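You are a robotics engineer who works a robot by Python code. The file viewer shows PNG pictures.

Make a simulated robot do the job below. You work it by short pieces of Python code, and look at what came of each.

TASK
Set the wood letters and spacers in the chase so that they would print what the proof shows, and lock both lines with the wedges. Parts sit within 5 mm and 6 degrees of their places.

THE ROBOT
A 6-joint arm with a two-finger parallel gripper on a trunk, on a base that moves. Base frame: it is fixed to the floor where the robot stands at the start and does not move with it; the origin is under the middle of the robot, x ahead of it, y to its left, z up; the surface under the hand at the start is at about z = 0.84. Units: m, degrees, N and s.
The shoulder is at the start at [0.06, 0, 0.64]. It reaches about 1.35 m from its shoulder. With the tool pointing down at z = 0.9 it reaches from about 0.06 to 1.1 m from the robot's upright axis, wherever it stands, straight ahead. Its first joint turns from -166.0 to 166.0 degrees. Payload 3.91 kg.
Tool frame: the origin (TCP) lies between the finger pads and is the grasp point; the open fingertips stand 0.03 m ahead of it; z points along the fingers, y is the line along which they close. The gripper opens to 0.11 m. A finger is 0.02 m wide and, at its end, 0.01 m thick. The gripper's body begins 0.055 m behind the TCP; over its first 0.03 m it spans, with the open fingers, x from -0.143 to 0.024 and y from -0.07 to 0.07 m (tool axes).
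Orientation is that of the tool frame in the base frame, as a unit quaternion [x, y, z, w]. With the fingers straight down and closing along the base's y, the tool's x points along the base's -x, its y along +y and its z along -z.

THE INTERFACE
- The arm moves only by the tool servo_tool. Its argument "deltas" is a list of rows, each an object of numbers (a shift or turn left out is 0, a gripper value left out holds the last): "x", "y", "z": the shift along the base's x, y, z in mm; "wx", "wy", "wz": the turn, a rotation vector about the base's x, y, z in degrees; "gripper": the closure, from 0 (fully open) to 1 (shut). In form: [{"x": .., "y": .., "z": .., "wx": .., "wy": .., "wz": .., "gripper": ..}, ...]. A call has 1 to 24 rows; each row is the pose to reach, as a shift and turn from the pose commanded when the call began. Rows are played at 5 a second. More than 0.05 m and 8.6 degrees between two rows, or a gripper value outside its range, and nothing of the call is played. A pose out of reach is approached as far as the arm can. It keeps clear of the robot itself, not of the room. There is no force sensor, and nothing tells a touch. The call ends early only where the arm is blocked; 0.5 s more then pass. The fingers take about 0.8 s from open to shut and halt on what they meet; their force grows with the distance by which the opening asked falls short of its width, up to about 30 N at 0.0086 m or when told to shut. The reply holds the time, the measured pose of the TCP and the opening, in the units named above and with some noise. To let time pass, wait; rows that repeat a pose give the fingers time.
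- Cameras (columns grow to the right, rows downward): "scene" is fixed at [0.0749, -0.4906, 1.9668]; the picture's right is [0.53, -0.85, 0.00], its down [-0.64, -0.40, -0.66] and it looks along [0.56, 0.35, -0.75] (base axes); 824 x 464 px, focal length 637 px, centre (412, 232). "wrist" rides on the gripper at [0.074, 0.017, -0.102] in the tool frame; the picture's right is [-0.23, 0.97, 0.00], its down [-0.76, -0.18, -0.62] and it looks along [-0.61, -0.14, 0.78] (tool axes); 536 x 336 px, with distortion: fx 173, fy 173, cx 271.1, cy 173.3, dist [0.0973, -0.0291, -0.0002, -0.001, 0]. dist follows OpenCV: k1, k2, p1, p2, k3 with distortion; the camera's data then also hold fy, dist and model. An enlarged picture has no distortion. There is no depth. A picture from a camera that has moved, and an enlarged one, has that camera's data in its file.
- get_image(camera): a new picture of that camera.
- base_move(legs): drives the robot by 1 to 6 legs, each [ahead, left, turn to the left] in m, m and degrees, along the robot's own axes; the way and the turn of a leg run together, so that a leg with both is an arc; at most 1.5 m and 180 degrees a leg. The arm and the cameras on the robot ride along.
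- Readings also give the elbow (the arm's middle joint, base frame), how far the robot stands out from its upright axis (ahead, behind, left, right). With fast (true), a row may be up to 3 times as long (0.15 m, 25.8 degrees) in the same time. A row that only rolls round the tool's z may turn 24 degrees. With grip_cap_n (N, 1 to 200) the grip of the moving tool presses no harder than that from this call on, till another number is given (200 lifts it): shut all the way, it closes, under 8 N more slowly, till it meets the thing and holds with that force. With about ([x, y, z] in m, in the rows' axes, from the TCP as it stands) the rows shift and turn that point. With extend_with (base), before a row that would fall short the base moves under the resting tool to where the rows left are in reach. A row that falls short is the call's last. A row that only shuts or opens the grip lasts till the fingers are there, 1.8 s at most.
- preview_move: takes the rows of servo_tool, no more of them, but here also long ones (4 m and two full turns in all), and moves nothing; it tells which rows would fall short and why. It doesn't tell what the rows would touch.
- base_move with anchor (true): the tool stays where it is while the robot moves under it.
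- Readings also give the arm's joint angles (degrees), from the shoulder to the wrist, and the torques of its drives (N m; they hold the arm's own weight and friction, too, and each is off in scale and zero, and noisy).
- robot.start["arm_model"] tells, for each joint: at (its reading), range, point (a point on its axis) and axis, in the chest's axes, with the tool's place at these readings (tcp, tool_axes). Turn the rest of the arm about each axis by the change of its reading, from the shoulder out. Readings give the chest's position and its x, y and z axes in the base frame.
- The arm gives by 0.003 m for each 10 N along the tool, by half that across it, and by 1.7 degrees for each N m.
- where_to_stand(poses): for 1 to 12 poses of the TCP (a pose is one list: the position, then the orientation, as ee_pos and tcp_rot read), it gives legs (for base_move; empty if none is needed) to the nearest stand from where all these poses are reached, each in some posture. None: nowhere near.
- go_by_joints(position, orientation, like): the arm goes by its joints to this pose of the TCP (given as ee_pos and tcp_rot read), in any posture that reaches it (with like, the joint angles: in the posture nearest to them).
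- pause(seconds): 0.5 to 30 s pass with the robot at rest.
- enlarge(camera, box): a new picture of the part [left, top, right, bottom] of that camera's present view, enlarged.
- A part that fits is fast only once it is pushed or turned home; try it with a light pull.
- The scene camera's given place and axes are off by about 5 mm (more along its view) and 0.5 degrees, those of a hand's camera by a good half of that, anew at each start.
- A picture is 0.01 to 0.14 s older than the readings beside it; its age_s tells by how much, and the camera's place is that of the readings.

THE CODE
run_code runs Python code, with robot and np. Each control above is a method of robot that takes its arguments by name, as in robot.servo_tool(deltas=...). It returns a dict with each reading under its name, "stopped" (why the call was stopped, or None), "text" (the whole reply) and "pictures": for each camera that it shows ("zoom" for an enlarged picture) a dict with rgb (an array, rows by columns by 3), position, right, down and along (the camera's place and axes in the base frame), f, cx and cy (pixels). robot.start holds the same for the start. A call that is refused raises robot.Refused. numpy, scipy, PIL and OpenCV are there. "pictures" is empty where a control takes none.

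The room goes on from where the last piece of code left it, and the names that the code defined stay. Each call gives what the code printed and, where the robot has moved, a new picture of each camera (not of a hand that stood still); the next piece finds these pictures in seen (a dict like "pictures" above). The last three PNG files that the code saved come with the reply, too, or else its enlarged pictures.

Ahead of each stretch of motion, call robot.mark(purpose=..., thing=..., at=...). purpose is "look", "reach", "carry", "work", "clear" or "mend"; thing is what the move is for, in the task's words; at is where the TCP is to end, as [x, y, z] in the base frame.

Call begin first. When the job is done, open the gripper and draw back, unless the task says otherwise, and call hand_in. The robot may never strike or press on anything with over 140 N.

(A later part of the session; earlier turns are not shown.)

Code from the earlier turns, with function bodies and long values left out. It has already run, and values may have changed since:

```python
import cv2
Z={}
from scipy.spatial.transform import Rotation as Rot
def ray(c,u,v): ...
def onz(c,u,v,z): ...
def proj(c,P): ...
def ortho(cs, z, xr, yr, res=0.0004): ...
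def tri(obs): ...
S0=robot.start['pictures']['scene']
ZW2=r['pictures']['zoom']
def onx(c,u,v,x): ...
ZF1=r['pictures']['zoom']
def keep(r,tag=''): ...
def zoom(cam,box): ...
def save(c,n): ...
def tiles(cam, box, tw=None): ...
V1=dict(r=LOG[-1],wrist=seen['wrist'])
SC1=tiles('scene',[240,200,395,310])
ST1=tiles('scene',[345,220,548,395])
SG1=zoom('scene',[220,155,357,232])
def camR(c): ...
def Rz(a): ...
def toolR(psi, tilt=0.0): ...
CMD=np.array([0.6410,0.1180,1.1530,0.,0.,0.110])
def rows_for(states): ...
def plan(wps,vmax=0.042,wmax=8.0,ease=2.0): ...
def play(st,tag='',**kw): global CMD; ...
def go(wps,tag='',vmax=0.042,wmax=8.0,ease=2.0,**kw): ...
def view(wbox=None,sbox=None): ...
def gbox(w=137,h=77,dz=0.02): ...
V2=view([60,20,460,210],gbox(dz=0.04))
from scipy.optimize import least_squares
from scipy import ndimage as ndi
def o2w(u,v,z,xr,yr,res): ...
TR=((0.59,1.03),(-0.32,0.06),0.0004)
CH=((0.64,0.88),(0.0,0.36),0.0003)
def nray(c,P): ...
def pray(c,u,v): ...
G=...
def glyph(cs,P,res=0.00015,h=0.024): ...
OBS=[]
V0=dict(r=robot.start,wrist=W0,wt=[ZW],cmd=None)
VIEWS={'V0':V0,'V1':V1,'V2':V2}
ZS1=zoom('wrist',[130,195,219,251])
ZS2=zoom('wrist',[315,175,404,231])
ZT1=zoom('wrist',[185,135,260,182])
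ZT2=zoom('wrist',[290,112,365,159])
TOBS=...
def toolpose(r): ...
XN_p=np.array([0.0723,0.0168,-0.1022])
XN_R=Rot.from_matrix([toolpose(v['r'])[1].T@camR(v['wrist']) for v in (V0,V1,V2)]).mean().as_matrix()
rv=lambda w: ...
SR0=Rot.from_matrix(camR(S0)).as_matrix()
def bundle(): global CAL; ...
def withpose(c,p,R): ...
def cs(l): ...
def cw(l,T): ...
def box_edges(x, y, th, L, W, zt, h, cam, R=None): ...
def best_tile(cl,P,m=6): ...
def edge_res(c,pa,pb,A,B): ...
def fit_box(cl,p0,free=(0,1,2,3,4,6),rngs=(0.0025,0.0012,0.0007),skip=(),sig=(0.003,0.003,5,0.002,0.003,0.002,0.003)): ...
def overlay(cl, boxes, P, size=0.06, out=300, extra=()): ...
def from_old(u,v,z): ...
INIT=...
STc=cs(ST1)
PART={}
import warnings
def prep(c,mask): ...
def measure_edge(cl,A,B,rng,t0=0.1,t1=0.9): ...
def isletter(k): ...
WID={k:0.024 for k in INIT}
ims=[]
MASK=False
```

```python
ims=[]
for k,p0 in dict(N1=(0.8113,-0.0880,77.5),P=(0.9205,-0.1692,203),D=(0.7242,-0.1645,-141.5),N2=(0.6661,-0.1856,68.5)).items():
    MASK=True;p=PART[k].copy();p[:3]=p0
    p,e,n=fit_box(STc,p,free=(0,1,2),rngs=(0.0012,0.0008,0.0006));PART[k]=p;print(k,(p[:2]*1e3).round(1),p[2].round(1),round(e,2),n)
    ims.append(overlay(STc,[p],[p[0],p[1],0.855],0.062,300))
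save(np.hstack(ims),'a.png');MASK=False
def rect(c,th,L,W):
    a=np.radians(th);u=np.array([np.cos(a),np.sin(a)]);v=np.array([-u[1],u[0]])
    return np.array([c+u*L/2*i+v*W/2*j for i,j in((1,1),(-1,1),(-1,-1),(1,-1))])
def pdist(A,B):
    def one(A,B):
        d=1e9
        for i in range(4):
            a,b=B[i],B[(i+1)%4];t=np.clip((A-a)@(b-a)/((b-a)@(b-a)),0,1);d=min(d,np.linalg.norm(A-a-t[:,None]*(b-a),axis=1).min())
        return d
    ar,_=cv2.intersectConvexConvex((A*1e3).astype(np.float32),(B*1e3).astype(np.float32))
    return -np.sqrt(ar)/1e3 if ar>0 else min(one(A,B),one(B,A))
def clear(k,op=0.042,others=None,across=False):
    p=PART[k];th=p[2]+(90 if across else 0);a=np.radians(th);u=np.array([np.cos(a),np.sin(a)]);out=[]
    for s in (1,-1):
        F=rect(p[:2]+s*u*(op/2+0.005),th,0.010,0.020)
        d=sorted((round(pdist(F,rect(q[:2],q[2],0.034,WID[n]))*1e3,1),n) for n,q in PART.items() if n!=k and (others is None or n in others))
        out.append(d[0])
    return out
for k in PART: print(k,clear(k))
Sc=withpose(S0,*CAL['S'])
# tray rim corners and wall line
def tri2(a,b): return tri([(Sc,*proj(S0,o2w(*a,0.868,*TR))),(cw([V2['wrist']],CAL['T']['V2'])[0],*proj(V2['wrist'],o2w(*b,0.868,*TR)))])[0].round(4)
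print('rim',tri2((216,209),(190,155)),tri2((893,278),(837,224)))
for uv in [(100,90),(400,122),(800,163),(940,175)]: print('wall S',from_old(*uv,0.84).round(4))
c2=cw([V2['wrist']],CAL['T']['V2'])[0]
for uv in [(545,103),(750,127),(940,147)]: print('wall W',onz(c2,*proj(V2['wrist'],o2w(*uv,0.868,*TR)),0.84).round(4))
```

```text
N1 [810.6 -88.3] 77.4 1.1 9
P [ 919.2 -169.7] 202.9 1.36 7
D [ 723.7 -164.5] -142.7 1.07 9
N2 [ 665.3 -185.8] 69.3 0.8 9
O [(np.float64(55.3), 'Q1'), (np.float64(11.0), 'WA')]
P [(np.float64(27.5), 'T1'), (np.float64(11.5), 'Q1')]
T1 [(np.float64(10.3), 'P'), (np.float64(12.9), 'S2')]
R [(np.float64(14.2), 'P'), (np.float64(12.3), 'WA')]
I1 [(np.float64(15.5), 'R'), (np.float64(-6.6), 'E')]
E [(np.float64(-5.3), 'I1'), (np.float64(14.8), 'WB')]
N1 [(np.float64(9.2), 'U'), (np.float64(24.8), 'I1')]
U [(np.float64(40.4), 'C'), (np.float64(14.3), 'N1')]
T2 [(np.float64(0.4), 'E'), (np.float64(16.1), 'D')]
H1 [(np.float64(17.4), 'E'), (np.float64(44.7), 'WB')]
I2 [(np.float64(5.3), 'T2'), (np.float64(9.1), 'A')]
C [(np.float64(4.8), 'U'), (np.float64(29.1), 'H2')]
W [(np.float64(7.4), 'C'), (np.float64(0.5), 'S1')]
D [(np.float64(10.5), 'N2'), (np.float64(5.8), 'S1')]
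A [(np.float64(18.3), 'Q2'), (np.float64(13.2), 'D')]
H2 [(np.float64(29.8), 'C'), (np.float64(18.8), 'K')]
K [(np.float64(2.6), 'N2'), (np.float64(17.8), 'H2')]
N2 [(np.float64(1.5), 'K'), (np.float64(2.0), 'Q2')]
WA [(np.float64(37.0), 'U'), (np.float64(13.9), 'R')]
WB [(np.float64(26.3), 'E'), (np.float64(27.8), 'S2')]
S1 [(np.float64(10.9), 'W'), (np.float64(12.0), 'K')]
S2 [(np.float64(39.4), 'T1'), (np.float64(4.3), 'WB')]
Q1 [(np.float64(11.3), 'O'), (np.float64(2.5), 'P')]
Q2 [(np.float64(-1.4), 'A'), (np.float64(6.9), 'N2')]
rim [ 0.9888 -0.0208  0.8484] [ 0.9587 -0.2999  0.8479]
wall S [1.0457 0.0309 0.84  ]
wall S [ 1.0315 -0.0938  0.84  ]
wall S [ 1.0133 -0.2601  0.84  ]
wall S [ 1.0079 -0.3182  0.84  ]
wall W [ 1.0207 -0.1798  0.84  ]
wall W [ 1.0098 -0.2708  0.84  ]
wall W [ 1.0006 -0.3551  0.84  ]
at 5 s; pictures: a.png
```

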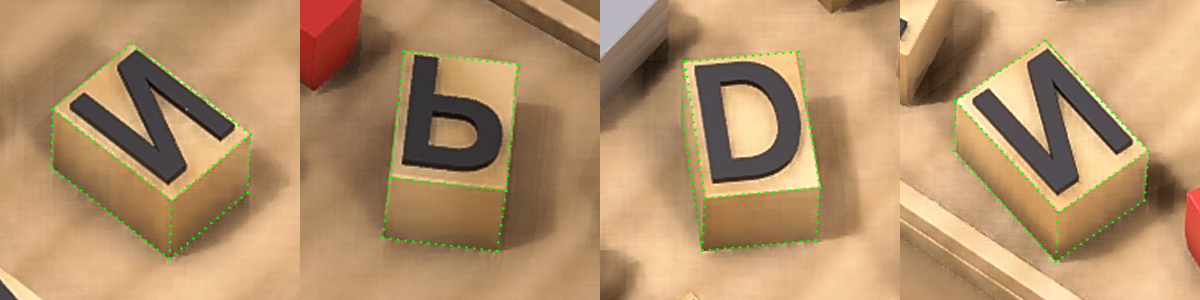

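```python
def clear2(k,off,op=0.040,others=None,along=0,across=False,dth=0):
    p=PART[k];th=p[2]+(90 if across else 0)+dth;a=np.radians(th);u=np.array([np.cos(a),np.sin(a)]);v=np.array([-u[1],u[0]]);out=[]
    for s in (1,-1):
        F=rect(p[:2]+off*v+along*u+s*u*(op/2+0.005),th,0.010,0.020)
        d=sorted((float(round(pdist(F,rect(q[:2],q[2],0.034,WID[n]))*1e3,1)),n) for n,q in PART.items() if n!=k and (others is None or n in others))
        out.append(d[0])
    return out
for k in ('I1','T2','Q2','N2','K'):
    for off in (-12,-9,-6,-3,0,3,6,9,12): print(k,off,clear2(k,off/1000))
print('I1 across',[clear2('I1',o/1000,0.022,across=True) for o in(-6,0,6)])
print('T2 across',[clear2('T2',o/1000,0.032,across=True) for o in(-6,0,6)])
nW=np.array([0.9942,-0.108,0])
def wallgap(P,psi,tilt=0):
    R=toolR(psi,tilt);pts=[[-0.143,s*0.04,z] for s in(1,-1) for z in(-0.055,-0.11)]+[[sx*0.026,s*0.072,z] for s in(1,-1) for sx in (1,-1) for z in(-0.05,-0.11)]+[[0.074+a,0.017+b,z] for a in(-.02,.022) for b in(-.02,.02) for z in(-0.09,-0.13)]
    pts=np.array(pts)@R.T+P
    wr=P+R@[0,0,-0.205]
    return round(1e3*min((1.033-pts@nW).min(),1.033-wr@nW-0.065))
for k,p in PART.items():
    if p[0]>0.8:
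        P=np.array([p[0],p[1],0.885]);az=np.degrees(np.arctan2(p[1]-0.22,p[0]-0.12))
        print(k,'az',round(az),[(round(ps),wallgap(P,ps)) for ps in p[2]-90+np.array([-360,-180,0,180]) if abs(ps-az)<171],'across',[(round(ps),wallgap(P,ps)) for ps in p[2]+np.array([-360,-180,0,180]) if abs(ps-az)<171])
```

```text
I1 -12 [(4.2, 'R'), (-5.2, 'E')]
I1 -9 [(7.1, 'R'), (-5.6, 'E')]
I1 -6 [(10.0, 'R'), (-5.7, 'E')]
I1 -3 [(12.9, 'R'), (-5.7, 'E')]
I1 0 [(15.8, 'R'), (-5.3, 'E')]
I1 3 [(18.7, 'R'), (-4.1, 'E')]
I1 6 [(16.1, 'N1'), (-2.9, 'E')]
I1 9 [(13.1, 'N1'), (-1.8, 'E')]
I1 12 [(10.1, 'N1'), (-0.6, 'E')]
T2 -12 [(4.0, 'E'), (7.8, 'D')]
T2 -9 [(3.1, 'E'), (9.4, 'D')]
T2 -6 [(2.1, 'E'), (11.6, 'D')]
T2 -3 [(1.4, 'E'), (14.1, 'D')]
T2 0 [(1.4, 'E'), (16.6, 'D')]
T2 3 [(1.4, 'E'), (17.5, 'S1')]
T2 6 [(1.4, 'E'), (17.5, 'S1')]
T2 9 [(1.4, 'E'), (17.5, 'S1')]
T2 12 [(1.4, 'E'), (17.5, 'S1')]
Q2 -12 [(7.6, 'A'), (18.9, 'N2')]
Q2 -9 [(4.7, 'A'), (16.0, 'N2')]
Q2 -6 [(2.3, 'A'), (13.0, 'N2')]
Q2 -3 [(0.9, 'A'), (10.1, 'N2')]
Q2 0 [(-0.4, 'A'), (7.1, 'N2')]
Q2 3 [(-1.8, 'A'), (4.2, 'N2')]
Q2 6 [(-3.3, 'A'), (1.2, 'N2')]
Q2 9 [(-4.7, 'A'), (-2.8, 'N2')]
Q2 12 [(-6.2, 'A'), (-6.1, 'N2')]
N2 -12 [(6.4, 'D'), (-2.4, 'Q2')]
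N2 -9 [(6.4, 'K'), (-2.4, 'Q2')]
N2 -6 [(5.1, 'K'), (-2.0, 'Q2')]
N2 -3 [(3.7, 'K'), (-1.0, 'Q2')]
N2 0 [(2.3, 'K'), (2.1, 'Q2')]
N2 3 [(1.1, 'K'), (5.1, 'Q2')]
N2 6 [(1.1, 'K'), (8.0, 'Q2')]
N2 9 [(1.1, 'K'), (11.0, 'Q2')]
N2 12 [(1.1, 'K'), (13.9, 'Q2')]
K -12 [(0.0, 'N2'), (24.6, 'H2')]
K -9 [(0.0, 'N2'), (22.7, 'H2')]
K -6 [(0.7, 'N2'), (21.0, 'H2')]
K -3 [(2.1, 'N2'), (19.7, 'H2')]
K 0 [(3.4, 'N2'), (18.8, 'H2')]
K 3 [(4.8, 'N2'), (18.3, 'H2')]
K 6 [(6.2, 'N2'), (18.2, 'H2')]
K 9 [(7.5, 'D'), (18.2, 'H2')]
K 12 [(5.3, 'D'), (18.2, 'H2')]
I1 across [[(10.6, 'N1'), (8.9, 'R')], [(11.8, 'N1'), (10.4, 'R')], [(12.6, 'T2'), (9.8, 'E')]]
T2 across [[(18.0, 'E'), (5.4, 'I2')], [(23.3, 'E'), (5.4, 'I2')], [(24.6, 'N1'), (5.4, 'I2')]]
O az -19 [(-53, -37), (127, 20)] across [(-143, -5), (37, -42)]
P az -26 [(-67, -4), (113, 25)] across [(-157, -1), (23, -44)]
T1 az -28 [(-176, -24), (4, -71)] across [(-86, 2), (94, 2)]
R az -24 [(-185, 39), (-5, -8)] across [(-95, 63), (85, 63)]
I1 az -26 [(-20, 32)] across [(-110, 104), (70, 104)]
E az -29 [(-183, 90), (-3, 43)] across [(-93, 114), (87, 114)]
N1 az -24 [(-193, 122), (-13, 71)] across [(-103, 143), (77, 143)]
WA az -20 [(-148, 57), (32, 18)] across [(-58, 35), (122, 82)]
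WB az -31 [(-197, 50), (-17, -4)] across [(-107, 69), (73, 69)]
S2 az -32 [(-143, -1), (37, -37)] across [(-53, -33), (127, 24)]
Q1 az -23 [(-191, -6), (-11, -56)] across [(-101, 16), (79, 16)]
at 5 s; pictures: none, as the robot has not moved
```

```python
p=PART['WA']
robot.mark(purpose='reach',thing='wide spacer',at=[float(p[0]),float(p[1]),0.885])
r=go([[p[0]-0.008,p[1]+0.006,0.935,31.9,0,0.046],[p[0],p[1],0.9075,31.9,0,0.046]],'hover WA')
V3=view([130,0,420,200],gbox(dz=0.03))
T3=toolpose(r);W3=cw(V3['wt'],T3)
save(overlay(W3,[PART[k] for k in PART],[p[0],p[1],0.86],0.11,(1000,800)),'a.png')
save(V3['st'][0],'c.png')
```

```text
hover WA pos [0.8755, -0.0547, 0.909] err mm [-1.6  1.3  1.5] deg [-0.17  0.19 -0.21] open 0.0464 j7 -51.6 t 6.6
at 7 s; pictures: scene, wrist, a.png, c.png
```

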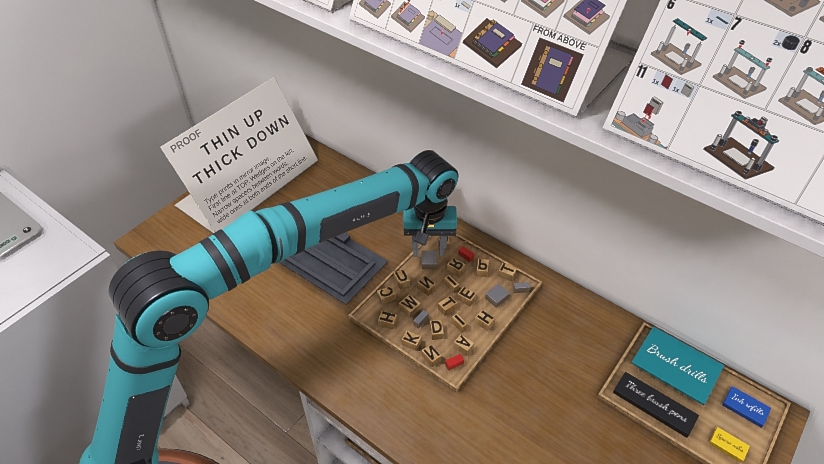

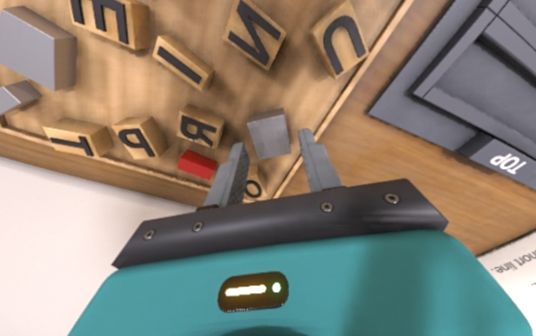

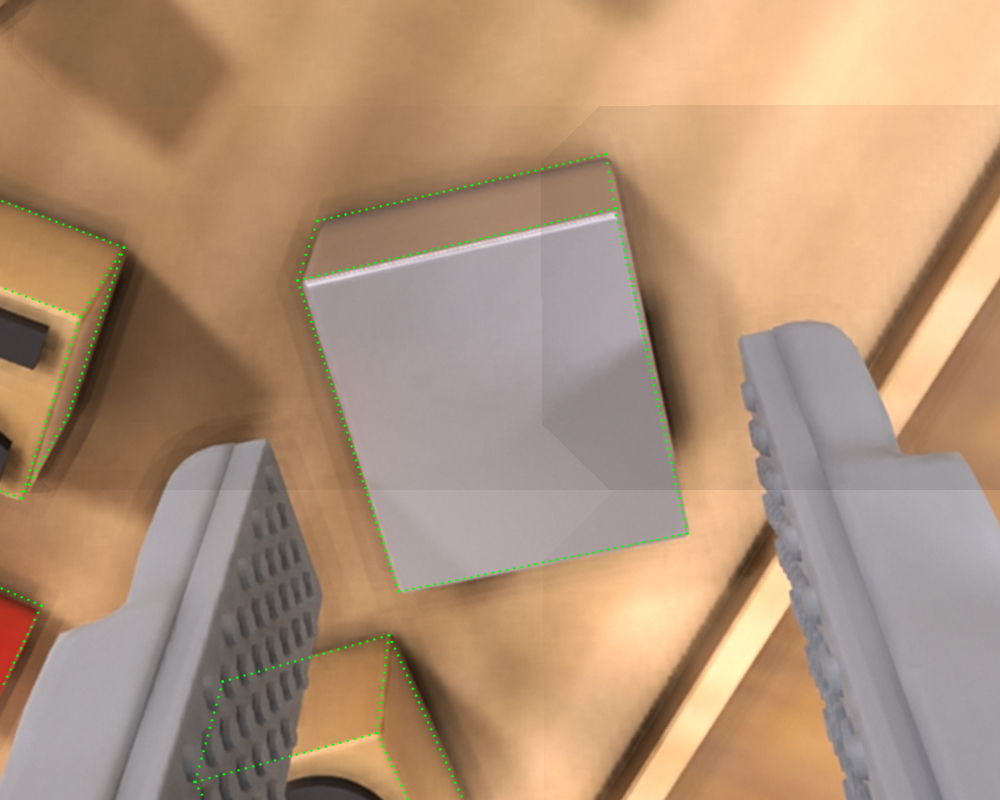

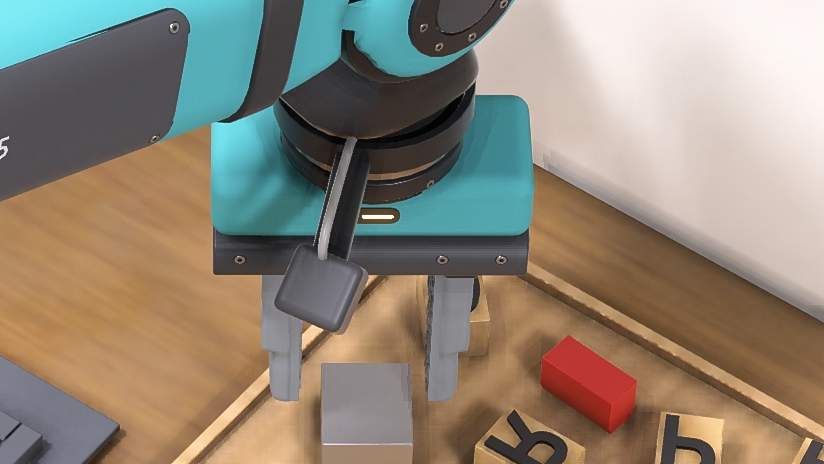

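```python
V3['wt']+=tiles('wrist',[20,0,140,170])+tiles('wrist',[410,0,536,190])
VIEWS['V3']=V3
W3=cw(V3['wt'],T3)
for k in G:
    if k in CAL['P']:
        P=CAL['P'][k];uv=proj(cw([V3['wrist']],T3)[0],P)
        if 10<uv[0]<526 and 10<uv[1]<200 and (P-W3[0]['position'])@W3[0]['along']>0.05:
            b=glyph(W3,P)
            if b is not None and np.linalg.norm(b[1]-P)<0.003: print(k,((b[1]-P)*1e3).round(2),round(b[2]));OBS.append(('V3',k,nray(W3[0],b[1]),0.0012))
for k,s,u,v in [('s2',1,239,260),('s1',-1,442,260),('s2',-1,501,260)]: TOBS.append(('S','V3',k,s,pray(V3['st'][0],u,v),0.0003))
W3=cw(V3['wt'],T3);MASK=False
_=overlay(W3,[],[p[0],p[1],0.86],0.11,(1000,800));vc=overlay.vc
for k,s,uv,sg in (('tipn',-1,(264,439),.002),('tipf',-1,(323,598),.003),('tipn',1,(739,338),.002)):
    pp,d=ray(vc,*uv);TOBS.append(('W',0.0464,k,s,nray(W3[0],pp+d),sg))
OBS[:]=[o for o in OBS if not(o[1]=='p4')]
save(ortho(W3,0.852,(0.72,0.87),(0.01,0.22),0.0002),'a.png')
bundle()
```

```text
P [ 0.49 -0.75  0.  ] 282
T1 [ 0.72 -1.19  0.  ] 190
R [ 0.19 -0.27  0.  ] 303
I1 [-0.18 -0.76  0.  ] 147
N1 [-0.57 -0.24  0.  ] 330
U [-0.71  0.49  0.  ] 283
cost 16.450318782832632 252
scene [-1.8 -2.5  6. ] [ 0.01 -0.65 -0.44] wrist [ 2.1  0.4 -2.5] [0.19 0.15 0.46] g [ 22.9 -63.   25.2  45.9   9.6  29.8   0.6]
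V0 [0.17 0.04 0.21] [-0.02  0.05  0.  ]
V1 [-0.19 -0.03 -0.28] [ 0.02 -0.08 -0.  ]
V2 [-0.22 -0.59 -0.13] [0.03 0.01 0.03]
V3 [-0.39 -0.19 -0.5 ] [-0.01 -0.04 -0.07]
sd pt [0.93 0.53 1.6 ] sd X [0.61 0.16 1.23] [0.07 0.11 0.08]
{'A': [719.5, -228.3, 869.7], 'C': [741.1, -29.7, 869.6], 'D': [721.5, -163.5, 869.9], 'E': [827.0, -177.1, 870.0], 'H1': [795.0, -238.4, 869.8], 'H2': [689.4, -65.2, 869.7], 'I1': [841.4, -133.0, 869.9], 'I2': [761.1, -196.3, 869.8], 'K': [670.4, -134.1, 869.6], 'N1': [809.1, -88.8, 869.8], 'N2': [664.0, -185.8, 869.6], 'P': [914.3, -169.8, 869.8], 'R': [886.4, -120.7, 870.0], 'T1': [934.9, -218.4, 870.0], 'T2': [790.5, -155.6, 869.8], 'U': [795.4, -34.1, 869.9], 'W': [744.2, -85.9, 869.6], 'c1': [771.6, 304.3, 855.3], 'c2': [752.3, 58.3, 854.4], 'c3': [773.0, 314.7, 854.4], 'c4': [751.7, 47.9, 854.5], 'p1': [707.8, 335.3, 845.0], 'p2': [684.1, 37.2, 844.6], 'p3': [832.9, 25.7, 844.3]}
at 7 s; pictures: a.png
```

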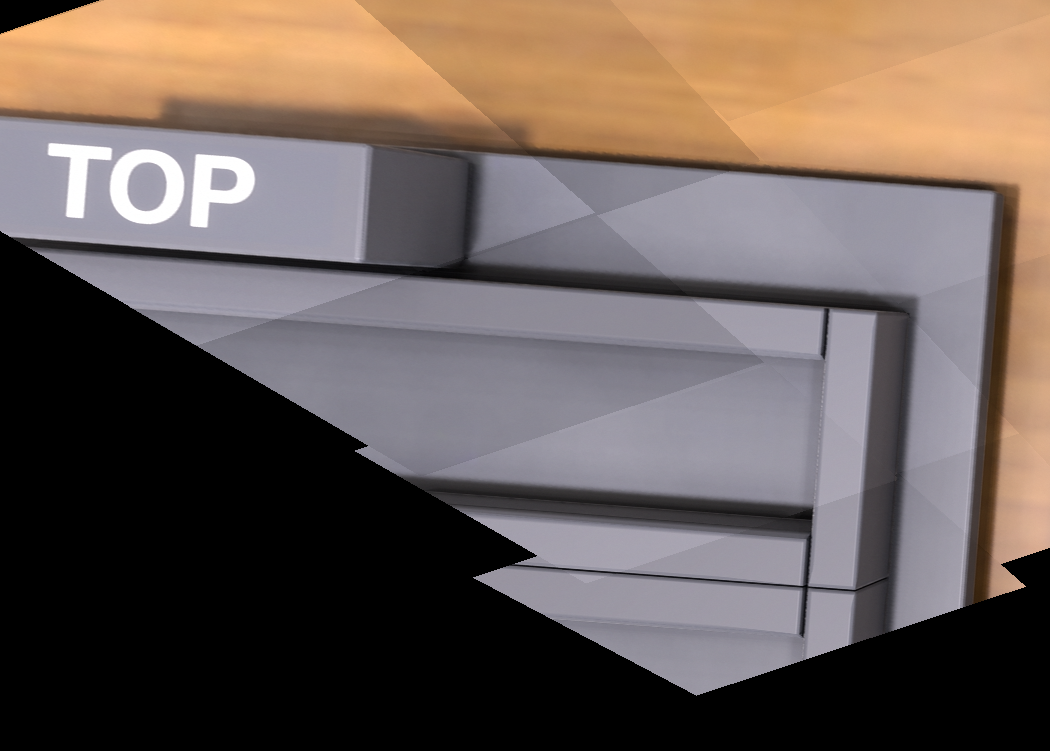

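```python
for n,uv in dict(c2=(807,587),c4=(857,589.5),p3=(996,190)).items():
    OBS.append(('V3',n,nray(W3[0],o2w(*uv,0.852,(0.72,0.87),(0.01,0.22),0.0002)),0.0012))
def crop(c,u,v,h=40,s=4):
    M=np.array([[s,0,-(u-h)*s],[0,s,-(v-h)*s]],float);return cv2.warpAffine(np.ascontiguousarray(c['rgb']),M,(2*h*s,2*h*s),flags=cv2.INTER_CUBIC)
ims=[];CR=[]
for vn,c,op in (('V3',V3['st'][0],0.0464),('V2',V2['st'][0],0.0754),('V1',SG1,0.11)):
    T=CAL['T'][vn];cc=cs([c])[0]
    for sg in (1,-1):
        P=T[0]+T[1]@np.array([0.0096,sg*(op/2+0.0006),0.0298]);u,v=proj(cc,P);im=crop(c,u,v,28,6)
        for d in ([0.0096,sg*(op/2+0.0006),0.0298],[-0.0096,sg*(op/2+0.0006),0.0298],[0.0096,sg*(op/2+0.0106),0.0298],[0.0096,sg*(op/2+0.0006),0.0218]):
            q=(proj(cc,T[0]+T[1]@np.array(d))-[u-28,v-28])*6;cv2.circle(im,(int(q[0]),int(q[1])),2,(255,0,0),-1)
        ims.append(im);CR.append((vn,sg,u,v))
save(np.vstack([np.hstack(ims[0::2]),np.hstack(ims[1::2])]),'a.png')
ims=[]
for c,op in (([ZT1,ZT2],0.0754),(V3['wt'],0.0464),(V1['wt'],0.1099)):
    cl=cw(c,(np.zeros(3),np.eye(3)))
    for sg in (1,-1):
        a=np.array([0.0096,sg*(op/2+0.0006),0.0298]);b=a*[-1,1,1]
        ims.append(overlay(cl,[],(a+b)/2,0.03,400,extra=[(a,b),(a,a-[0,0,0.01]),(a,a+[0,sg*0.01,0])]))
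save(np.vstack([np.hstack(ims[0::2]),np.hstack(ims[1::2])]),'b.png')
```

```text
at 7 s; pictures: a.png, b.png
```

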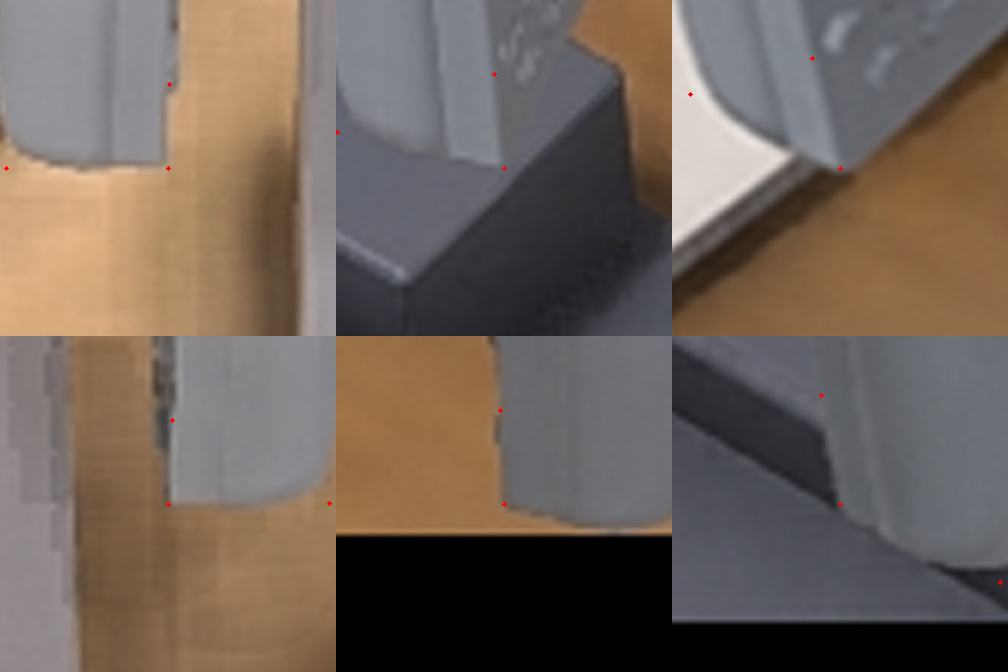

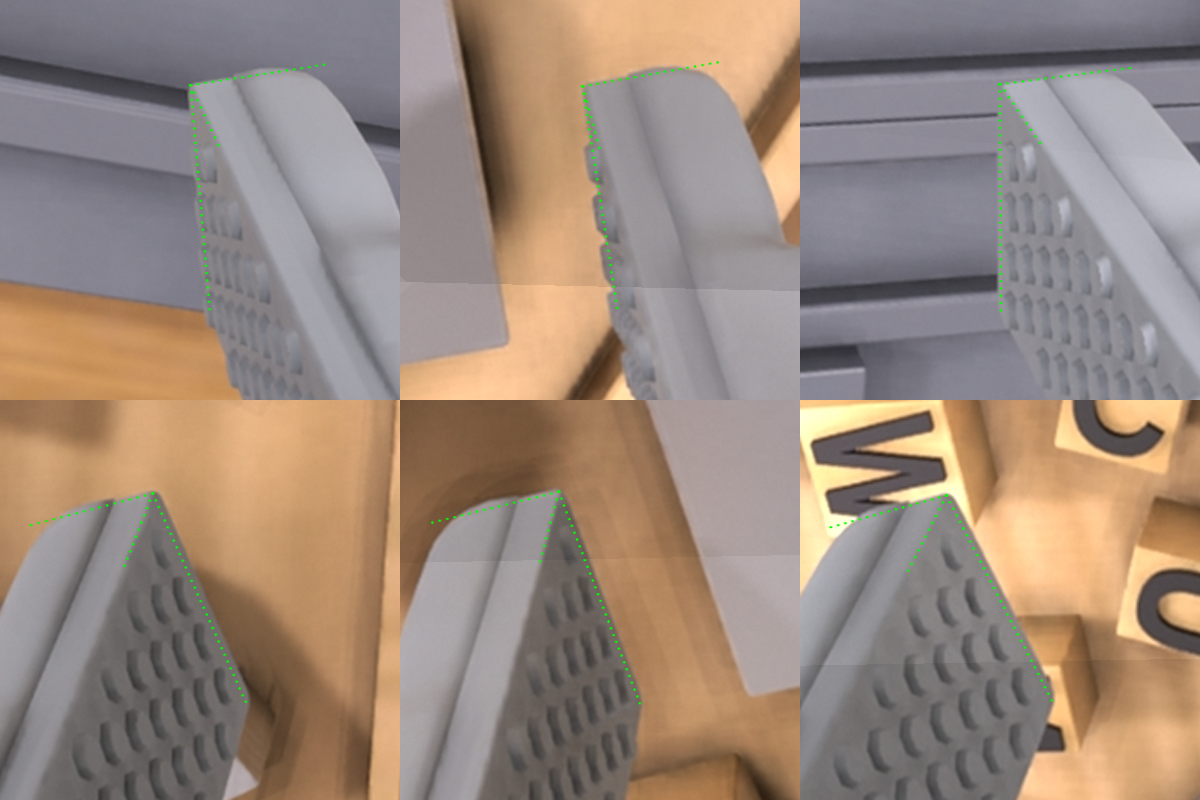

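```python
clicks={('V3',1):(163,163),('V3',-1):(170,167),('V2',1):(168,167),('V2',-1):(168,170),('V1',1):(172,171),('V1',-1):(168,170)}
for vn,sg,u,v in CR:
    c={'V3':V3['st'][0],'V2':V2['st'][0],'V1':SG1}[vn];a,b=clicks[(vn,sg)]
    TOBS.append(('S',(vn,{'V3':0.0464,'V2':0.0754,'V1':0.1099}[vn]),'tipn',sg,pray(c,u-28+a/6,v-28+b/6),0.0003))
import inspect
def bundle(verbose=True):
    global CAL
    vn=list(VIEWS);pn=sorted({o[1] for o in OBS});pn=[p for p in pn if sum(o[1]==p for o in OBS)>=2]
    ob=[o for o in OBS if o[1] in pn];P0=[]
    for p in pn:
        if p in CAL['P']: P0.append(CAL['P'][p]);continue
        o=[o for o in ob if o[1]==p][-1];c=S0 if o[0]=='S' else VIEWS[o[0]]['wrist'];d=camR(c)@np.r_[o[2],1];P0.append(c['position']+d*(0.86-c['position'][2])/d[2])
    x0=np.r_[np.zeros(12+6*len(vn)),CAL['g'],np.ravel(P0)]
    TP={n:toolpose(VIEWS[n]['r']) for n in vn}
    groups=[[p for p in pn if p in G],[p for p in pn if p[0]=='c'],[p for p in pn if p[0]=='p']]
    def unpack(x):
        S=(S0['position']+x[:3],rv(x[3:6])@SR0);X=(XN_p+x[6:9],rv(x[9:12])@XN_R)
        T={n:(TP[n][0]+x[12+6*i:15+6*i],rv(x[15+6*i:18+6*i])@TP[n][1]) for i,n in enumerate(vn)}
        k=12+6*len(vn);return S,X,T,x[k:k+7],dict(zip(pn,x[k+7:].reshape(-1,3)))
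    def f(x,detail=False):
        S,X,T,g,P=unpack(x)
        res=[x[:3]/0.007,x[3:6]/0.009,x[6:9]/0.003,x[9:12]/0.005,[(g[5]-0.03)/0.0004,(g[6]-0.0005)/0.0004]]
        for gr in groups:
            z=np.array([P[p][2] for p in gr]);res.append((z-z.mean())/0.0002)
        for i,n in enumerate(vn):
            res+=[x[12+6*i:15+6*i]/0.0005,x[15+6*i:18+6*i]/0.002]
            c=VIEWS[n]['wrist']
            res+=[(T[n][0]+T[n][1]@XN_p-c['position'])/0.0006,Rot.from_matrix(T[n][1]@XN_R@camR(c).T).as_rotvec()/0.002]
        C={n:(T[n][0]+T[n][1]@X[0],T[n][1]@X[1]) for n in vn};C['S']=S
        for v,p,r,s in ob:
            d=C[v][1].T@(P[p]-C[v][0]);e=(d[:2]/d[2]-r)/s;res.append(e)
            if detail and abs(e).max()>2: print(v,p,e.round(1))
        for cam,a,k,sg,r,s in TOBS:
            if isinstance(a,tuple): a,op=a
            else: op=a
            if k[0]=='s': Q=np.array([g[0],sg*g[2 if k=='s1' else 3],g[1]])
            else: Q=np.array([g[4] if k=='tipn' else -g[4],sg*(op/2+g[6]),g[5]])
            d=X[1].T@(Q-X[0]) if cam=='W' else S[1].T@(T[a][0]+T[a][1]@Q-S[0])
            e=(d[:2]/d[2]-r)/s;res.append(e)
            if detail and abs(e).max()>2: print(cam,a,k,sg,e.round(1))
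        return np.concatenate(res)
    s=least_squares(f,x0,loss='soft_l1',x_scale=0.001,max_nfev=40);f(s.x,True)
    S,X,T,g,P=unpack(s.x);CAL=dict(S=S,X=X,T=T,g=g,P=P)
    cov=np.linalg.inv(s.jac.T@s.jac);sd=np.sqrt(np.diag(cov))
    print('cost',s.cost,len(s.fun));print('scene',(s.x[:3]*1e3).round(1),np.degrees(s.x[3:6]).round(2),'wrist',(s.x[6:9]*1e3).round(1),np.degrees(s.x[9:12]).round(2),'g',(g*1e3).round(1))
    for i,n in enumerate(vn): print(n,(s.x[12+6*i:15+6*i]*1e3).round(2),np.degrees(s.x[15+6*i:18+6*i]).round(2))
    print('sd pt',(sd[-3:]*1e3).round(2),'sd X',(sd[6:9]*1e3).round(2),np.degrees(sd[9:12]).round(2))
    print({k:(v*1e3).round(1).tolist() for k,v in P.items() if k not in G},'glyph z',np.mean([P[p][2] for p in groups[0]]))
oldS=STc[0]
bundle()
ZG=np.mean([CAL['P'][p][2] for p in G if p in CAL['P']])
def refit_parts(oldS,zl):
    global MASK,STc
    STc=cs(ST1)
    for k,p in PART.items():
        MASK=isletter(k);zt=zl if MASK else zl-0.002
        r_=nray(oldS,[p[0],p[1],p[5]]);d=CAL['S'][1]@np.r_[r_,1];P=CAL['S'][0]+d*(zt-CAL['S'][0][2])/d[2]
        q=p.copy();q[:2]=P[:2];q[5]=zt
        q,e,n=fit_box(STc,q,free=(0,1,2),rngs=(0.0008,0.0006),skip=('b','v') if k[0]=='Q' else ());PART[k]=q
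    MASK=False
refit_parts(oldS,ZG-0.0008)
W3=cw(V3['wt'],CAL['T']['V3'])
for k in ('WA','N1','U','I1','R','P','WB'):
    MASK=isletter(k);q,e,n=fit_box(W3,PART[k],free=(0,1,2,3,4,6),rngs=(0.001,0.0006));print(k,PART[k].round(4),((q-PART[k])*[1e3,1e3,1,1e3,1e3,1e3,1e3]).round(2),e,n)
MASK=False
```

```text
cost 20.08310947244228 294
scene [-1.2 -2.7  6.7] [ 0.   -0.6  -0.43] wrist [ 2.1  0.4 -2.4] [0.17 0.2  0.45] g [ 22.9 -62.9  25.2  45.9   9.6  30.    0.6]
V0 [0.24 0.03 0.26] [-0.02  0.05  0.  ]
V1 [-0.21 -0.07 -0.19] [ 0.01 -0.08  0.01]
V2 [-0.27 -0.57 -0.23] [0.02 0.01 0.04]
V3 [-0.45 -0.16 -0.62] [ 0.03 -0.03 -0.11]
sd pt [0.52 0.45 0.79] sd X [0.38 0.14 0.59] [0.05 0.08 0.08]
{'c1': [771.5, 304.8, 854.4], 'c2': [751.8, 58.0, 854.3], 'c3': [772.6, 314.6, 854.3], 'c4': [751.3, 47.9, 854.4], 'p1': [707.5, 335.5, 844.5], 'p2': [683.8, 37.1, 844.5], 'p3': [832.5, 25.8, 844.5]} glyph z 0.8695267792756133
WA [ 8.745000e-01 -5.710000e-02  1.216225e+02  3.370000e-02  3.970000e-02
  8.667000e-01  1.800000e-02] [ 0.24  0.48 -0.34 -0.28 -0.23  0.   -1.27] 0.42221055987833384 5
N1 [ 8.08100e-01 -8.92000e-02  7.71861e+01  3.37000e-02  2.37000e-02
  8.68700e-01  2.00000e-02] [0. 0. 0. 0. 0. 0. 0.] 0.0 0
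U [ 7.9490e-01 -3.3800e-02  5.6802e+01  3.3700e-02  2.3700e-02  8.6870e-01
  2.0000e-02] [ 0.72  0.02 -0.37 -0.28 -0.26  0.    0.01] 0.3013074263709162 6
I1 [ 8.40400e-01 -1.33400e-01  6.97624e+01  3.37000e-02  1.37000e-02
  8.68700e-01  2.00000e-02] [ 0.01  0.66 -0.15  0.07  0.83  0.    1.51] 0.5070795172619432 7
R [ 8.86900e-01 -1.20000e-01 -9.48485e+01  3.37000e-02  2.37000e-02
  8.68700e-01  2.00000e-02] [ 0.15  0.69 -0.05 -0.52 -0.    0.   -0.26] 0.5842578802270291 9
P [ 9.16400e-01 -1.70700e-01  2.02675e+02  3.37000e-02  2.37000e-02
  8.68700e-01  2.00000e-02] [-0.12  0.82 -0.06 -0.51 -0.36  0.    0.41] 0.4714257168891621 8
WB [ 8.65700e-01 -2.32700e-01  7.29343e+01  3.37000e-02  3.97000e-02
  8.66700e-01  1.80000e-02] [ 0.    0.41 -0.25  0.09  0.37  0.    0.21] 0.14974343706144866 2
at 7 s; pictures: none, as the robot has not moved
```

```python
ZTRAY=0.8487
r=go([[0.876,-0.0575,0.8890,31.7,0,0.044]],'down WA',vmax=0.012,ease=1)
def grip(op=0.0,tag='grip',**kw):
    s=CMD.copy();s[5]=op;return play([s],tag,**kw)
r=grip(0,grip_cap_n=15)
print(r['text'])
```

```text
down WA pos [0.8754, -0.0552, 0.89] err mm [-0.6  2.3  1. ] deg [-0.06  0.22 -0.01] open 0.0442 j7 -51.7 t 7.7
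grip pos [0.8756, -0.0557, 0.8902] err mm [-0.4  1.8  1.2] deg [ 0.27  0.31 -0.12] open 0.0333 j7 -51.8 t 8.7
clock: 8.7
ee_pos: [0.8756, -0.0557, 0.8902]
tcp_rot: [-0.272, 0.962, 0.003, -0.002]
opening: 0.0333
joint angles: [20.1, 21.1, 0.0, 81.7, 0.0, 77.3, -51.8]
joint torques: [0.29, -36.0, 0.87, -21.06, 0.16, -0.33, -0.17]
elbow: [0.3625, 0.132, 1.176]
joints allow a turn about the tool's z of: [220.0, -120.0]
robot x, y, heading: [0.0602, 0.2205, 0.0]
stands out: [0.951, 0.305, 0.305, 0.337]
chest position: [0.1235, 0.2198, 0.6395]
chest axes: [[1.0, -0.0003, -0.0045], [0.0003, 1.0, 0.0013], [0.0045, -0.0013, 1.0]]
at 9 s; pictures: scene, wrist
```

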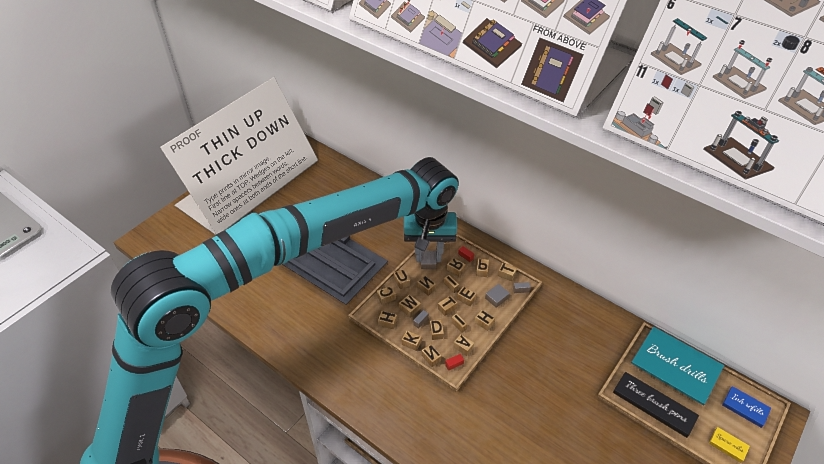

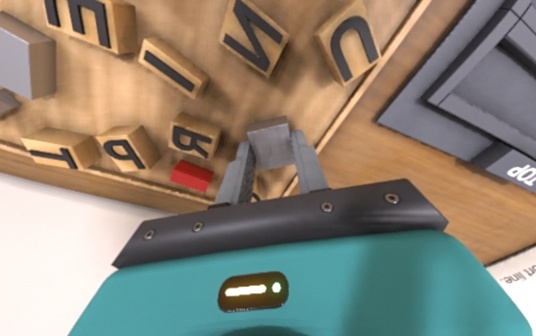

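```python
z=zoom('wrist',[150,148,239,204]);save(z,'a.png');ZQ=z;TQ=toolpose(r)
def hand_tiles(): return tiles('wrist',[225,85,320,185])
FLIP=np.diag([-1.,1,-1]) # tool frame -> upright frame H (psi=0)
def inhand(k,ht,guess,across=False,show=True,free=(0,1,2,5)):
    # box in the upright hand frame (TCP at origin, closing axis = y)
    global MASK
    cl=cw(ht,(np.zeros(3),toolR(0,CMD[4])));MASK=isletter(k);h=0.020 if MASK else 0.018
    p0=[guess[0],guess[1],guess[2],0.0337,WID[k]-0.0003,guess[3],h]
    q,e,n=fit_box(cl,p0,free=free,rngs=(0.0018,0.0009,0.0005),sig=(0.003,0.0006,2,0.002,0.003,0.001,0.003));MASK=False
    print('in hand',k,(q[[0,1,5]]*1e3).round(2),'yaw',q[2].round(2),round(e,2),n)
    return q,overlay(cl,[q],[q[0],q[1],q[5]-0.008],0.075,600)
def guess_inhand(k,r):
    p,R=toolpose(r);q=PART[k];d=Rz(-CMD[3])@(np.array([q[0],q[1],q[5]])-p)
    return [d[0],0,((q[2]-CMD[3])%180),d[2]]
g=guess_inhand('WA',r);print(g)
HT=hand_tiles();IH,im=inhand('WA',HT,g);save(im,'b.png')
# chase model
def chase_edges(c):
    x,y,ph,w,L,zt=c;a=np.radians(ph);u=np.array([np.cos(a),np.sin(a),0]);v=np.array([-np.sin(a),np.cos(a),0]);o=np.array([x,y,zt]);E=[]
    P=lambda i,j:o+u*i+v*j
    js=np.linspace(-L/2,L/2,7)
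    for n,i in (('f2',20e-3+w),('f1',10e-3+w),('f0',10e-3),('n0',-10e-3),('n1',-10e-3-w),('n2',-20e-3-w)):
        E+=[(P(i,js[m]),P(i,js[m+1]),n+'_%d'%m) for m in range(6)]
    for n,j in (('r',-L/2),('l',L/2),('R',-L/2-0.01),('L',L/2+0.01)):
        E+=[(P(0.01,j),P(0.01+w,j),n+'f'),(P(-0.01,j),P(-0.01-w,j),n+'n')]
    return E
c1,c2=CAL['P']['c1'],CAL['P']['c2'];m=(c1+c2)/2
CHS=np.array([m[0],m[1],np.degrees(np.arctan2(*(c1-c2)[[1,0]]))-90,0.036,np.linalg.norm(c1-c2),m[2]]);print(CHS)
def chase_ortho(cl,z,jr,ir,res=0.00015):
    a=np.radians(CHS[2]);u=np.array([np.cos(a),np.sin(a),0]);v=np.array([-np.sin(a),np.cos(a),0])
    I,J=np.meshgrid(np.arange(ir[1],ir[0],-res),np.arange(jr[1],jr[0],-res),indexing='ij');P=np.array([CHS[0],CHS[1],z])+I[...,None]*u+J[...,None]*v
    out=np.zeros(I.shape+(3,),np.uint8);bd=np.zeros(I.shape)
    for c in cl:
        uv=proj(c,P).astype(np.float32);h,w=c['rgb'].shape[:2]
        dd=np.minimum(np.minimum(uv[...,0],w-1-uv[...,0]),np.minimum(uv[...,1],h-1-uv[...,1]));m=(dd>bd)&((P-c['position'])@c['along']>0.02)
        if m.any(): out[m]=cv2.remap(np.ascontiguousarray(c['rgb']),uv[...,0],uv[...,1],cv2.INTER_CUBIC)[m];bd[m]=dd[m]
    return out
import matplotlib;matplotlib.use('Agg');import matplotlib.pyplot as plt
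fig,ax=plt.subplots(3,1,figsize=(14,10))
for nm,cl in (('S',cs(SC1)),('V1',cw(V1['wt'],CAL['T']['V1'])),('V2',cw(V2['wt'],CAL['T']['V2']))):
    for a_,jr in ((ax[0],(-0.115,-0.09)),(ax[1],(0.02,0.04))):
        im=chase_ortho(cl,CHS[5],jr,(-0.062,0.062),0.0001).mean((1,2));a_.plot(62-np.arange(len(im))*0.1,im,label=nm)
    im=chase_ortho(cl,CHS[5],(-0.14,0.14),(-0.008,-0.003),0.0001).mean((0,2));ax[2].plot(140-np.arange(len(im))*0.1,im,label=nm)
for a_ in ax[:2]: a_.set_xticks(np.arange(-60,61,4));a_.grid();a_.legend()
ax[2].set_xticks(np.arange(-136,137,8));ax[2].grid()
plt.tight_layout();plt.savefig('c.png',dpi=90)
```

```text
[np.float64(-0.0016811459325792961), 0, np.float64(89.92249380833252), np.float64(-0.023473220724386734)]
in hand WA [  0.77   0.06 -25.42] yaw 89.75 0.52 6
[ 0.76165278  0.18138476 -4.55568298  0.036       0.2475153   0.85434252]
Traceback (most recent call last):
  File "code27", line 39, in <module>
    import matplotlib;matplotlib.use('Agg');import matplotlib.pyplot as plt
    ^^^^^^^^^^^^^^^^^
ModuleNotFoundError: No module named 'matplotlib'
at 9 s; pictures: a.png, b.png
```

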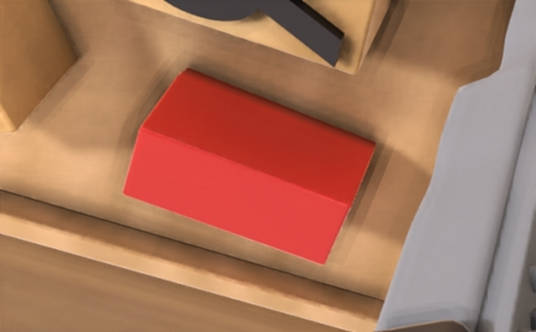

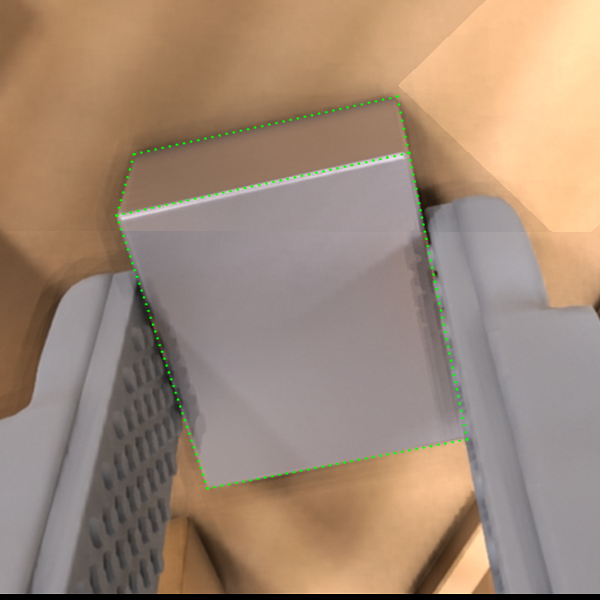

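```python
def add_view(name,v,sig=0.0012,present=None):
    VIEWS[name]=v;T=toolpose(v['r']);Wc=cw(v['wt'],T);c0=cw([v['wrist']],T)[0];out=[]
    for k in G:
        if k in CAL['P'] and (present is None or k in present):
            P=CAL['P'][k];uv=proj(c0,P)
            if 10<uv[0]<526 and 10<uv[1]<200 and (P-c0['position'])@c0['along']>0.05:
                b=glyph(Wc,P)
                if b is not None and np.linalg.norm(b[1]-P)<0.003: out.append((k,((b[1]-P)[:2]*1e3).round(2).tolist()));OBS.append((name,k,nray(Wc[0],b[1]),sig))
    print(out)
V4=view([20,0,420,200]);V4['wt']+=tiles('wrist',[410,0,536,190]);add_view('V4',V4)
oldS=STc[0];bundle();ZG=np.mean([CAL['P'][p][2] for p in G if p in CAL['P']]);refit_parts(oldS,ZG-0.0008)
c1,c2=CAL['P']['c1'],CAL['P']['c2'];m=(c1+c2)/2
CHS=np.array([m[0],m[1],np.degrees(np.arctan2(*(c1-c2)[[1,0]]))-90,0.036,np.linalg.norm(c1-c2),m[2]]);print(CHS)
def plot(series,x0,x1,W=1400,H=330,step=4):
    im=np.full((H,W,3),255,np.uint8);X=lambda x:(x-x0)/(x1-x0)*(W-1)
    for g in np.arange(np.ceil(x0/step)*step,x1,step):
        cv2.line(im,(int(X(g)),0),(int(X(g)),H-14),(220,220,220),1);cv2.putText(im,'%g'%g,(int(X(g))-10,H-2),0,0.35,(0,0,0),1,cv2.LINE_AA)
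    for (x,y),col in zip(series,[(255,0,0),(0,150,0),(0,0,255),(0,0,0),(200,0,200)]):
        cv2.polylines(im,[np.stack([X(x),H-16-y/200*(H-16)],1).astype(np.int32)],False,col,1,cv2.LINE_AA)
    return im
S_=[[],[],[]]
for nm,cl in (('S',cs(SC1)),('V1',cw(V1['wt'],CAL['T']['V1'])),('V2',cw(V2['wt'],CAL['T']['V2'])),('V3',cw(V3['wt'],CAL['T']['V3'])),('V4',cw(V4['wt'],CAL['T']['V4']))):
    for a_,jr in ((S_[0],(-0.118,-0.10)),(S_[1],(0.02,0.04))):
        im=chase_ortho(cl,CHS[5],jr,(-0.062,0.062),0.0001).mean((1,2));a_.append((62-np.arange(len(im))*0.1,im))
    im=chase_ortho(cl,CHS[5],(-0.14,0.14),(0.003,0.008),0.0001).mean((0,2));S_[2].append((140-np.arange(len(im))*0.1,im))
save(np.vstack([plot(S_[0],-62,62),plot(S_[1],-62,62),np.hstack([plot(S_[2],-140,-112,700,step=2),plot(S_[2],112,140,700,step=2)])]),'c.png')
g=guess_inhand('WA',r);print(g);IH,im=inhand('WA',HT,g)
```

```text
[('P', [0.56, 0.83]), ('T1', [0.18, 1.21]), ('R', [0.91, 0.43]), ('I1', [1.07, 0.4]), ('N1', [1.27, 0.25]), ('U', [1.36, 0.25])]
cost 27.75803112854347 318
scene [-1.5 -2.8  7.1] [-0.   -0.6  -0.44] wrist [ 2.1  0.4 -2.5] [0.18 0.2  0.46] g [ 22.9 -63.   25.2  45.9   9.6  30.1   0.6]
V0 [0.24 0.01 0.25] [-0.02  0.05  0.  ]
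V1 [-0.2  -0.05 -0.17] [ 0.01 -0.07  0.01]
V2 [-0.23 -0.62 -0.24] [0.03 0.02 0.04]
V3 [-0.37 -0.28 -0.66] [ 0.03 -0.02 -0.1 ]
V4 [-1.23 -0.28  0.32] [-0.18  0.    0.04]
sd pt [0.49 0.42 0.74] sd X [0.37 0.14 0.58] [0.05 0.08 0.08]
{'c1': [771.6, 304.8, 854.3], 'c2': [751.9, 58.0, 854.2], 'c3': [772.6, 314.6, 854.3], 'c4': [751.3, 47.8, 854.3], 'p1': [707.6, 335.5, 844.5], 'p2': [683.9, 37.1, 844.4], 'p3': [832.6, 25.7, 844.4]} glyph z 0.869466923576646
[ 0.76171276  0.1813613  -4.56080712  0.036       0.24759191  0.85427671]
[np.float64(-0.0016521062462038182), 0, np.float64(89.85663443116209), np.float64(-0.023533076423353894)]
in hand WA [  0.77   0.06 -25.39] yaw 89.75 0.49 6
at 9 s; pictures: c.png
```

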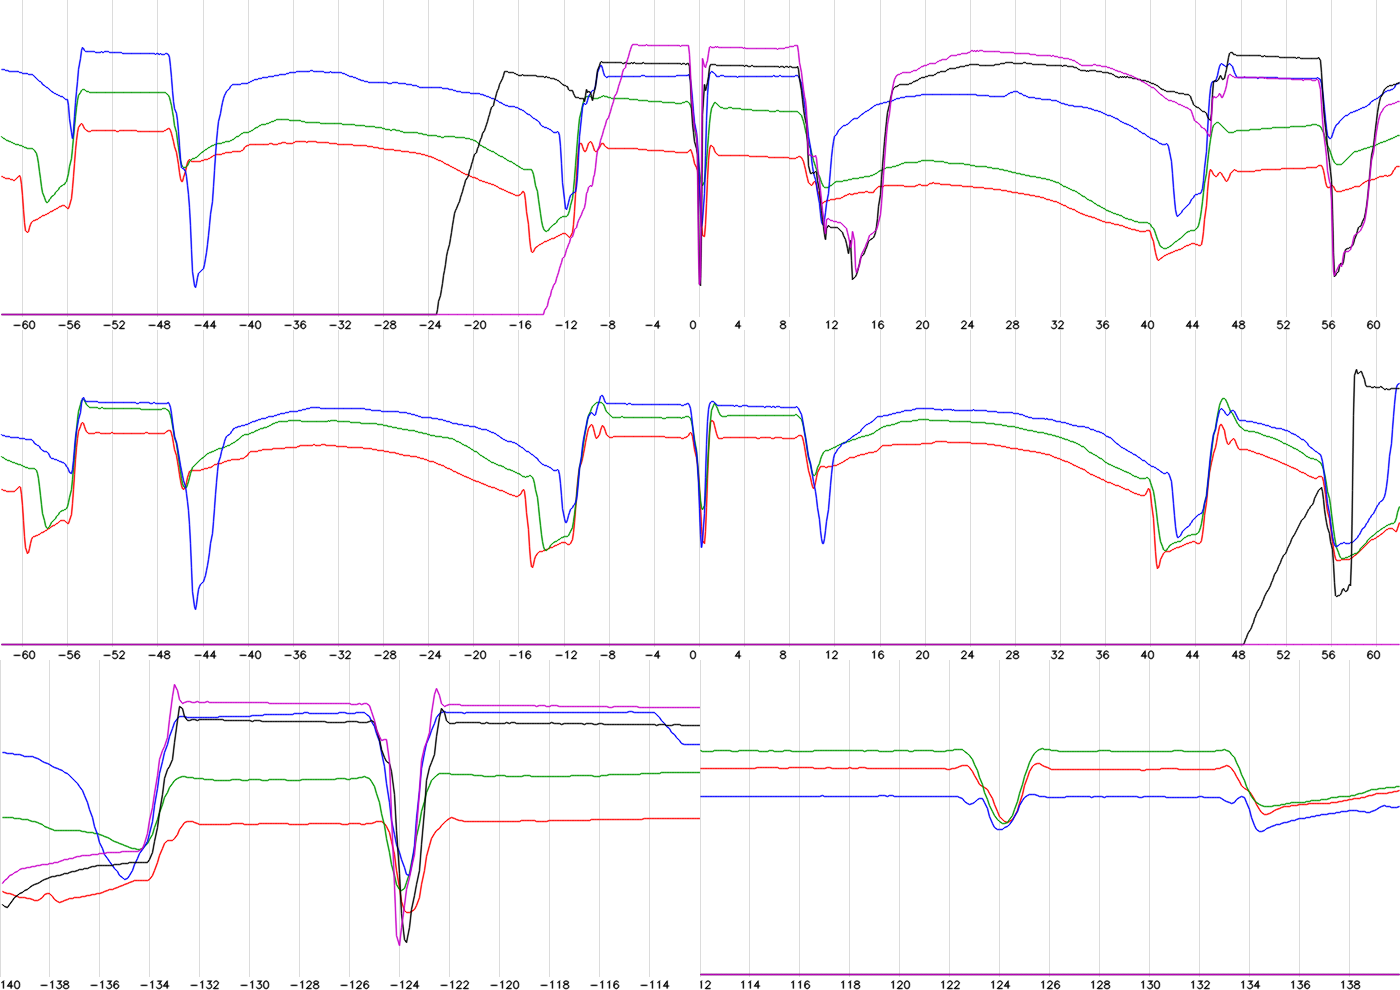

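```python
CHS[3]=0.0357
ROW={1:0.02785,2:-0.02785};J0=-CHS[4]/2;ZRAIL=0.8543;ZFL=0.8444
def ch2w(i,j,z=0.):
    a=np.radians(CHS[2]);return np.array([CHS[0]+i*np.cos(a)-j*np.sin(a),CHS[1]+i*np.sin(a)+j*np.cos(a),z])
def w2ch(P):
    a=np.radians(CHS[2]);d=np.array(P[:2])-CHS[:2];return np.array([d[0]*np.cos(a)+d[1]*np.sin(a),-d[0]*np.sin(a)+d[1]*np.cos(a)])
g[3]=-0.0238
IH,im=inhand('WA',HT,g,free=(0,1,2))
psi=CHS[2]+90
tgt=ch2w(ROW[1],J0+0.020+0.003)-Rz(psi)@np.array([IH[0],IH[1],0])
print(tgt)
robot.mark(purpose='carry',thing='wide spacer',at=[float(tgt[0]),float(tgt[1]),0.8863])
r=go([[CMD[0]-0.001,CMD[1]+0.001,0.915,CMD[3],0,0],[0.83,0.01,0.935,58,0,0],[tgt[0]+0.001,tgt[1]-0.002,0.918,psi,0,0],[tgt[0]+0.0005,tgt[1],0.8985,psi,0,0]],'hover slot')
V5=view([130,0,420,200],gbox(dz=0.0));T=toolpose(r);Wc=cw(V5['wt'],T)
save(chase_ortho(Wc,ZRAIL,(-0.17,-0.05),(-0.04,0.07),0.00012),'a.png');save(V5['st'][0],'c.png')
```

```text
in hand WA [ -0.21   0.42 -23.8 ] yaw 89.68 0.93 6
[0.7818962  0.07884158 0.        ]
hover slot pos [0.7826, 0.0802, 0.9013] err mm [0.2 1.4 2.8] deg [ 0.17  0.32 -0.06] open 0.0333 j7 -97.4 t 11.2
at 11 s; pictures: scene, wrist, a.png, c.png
```

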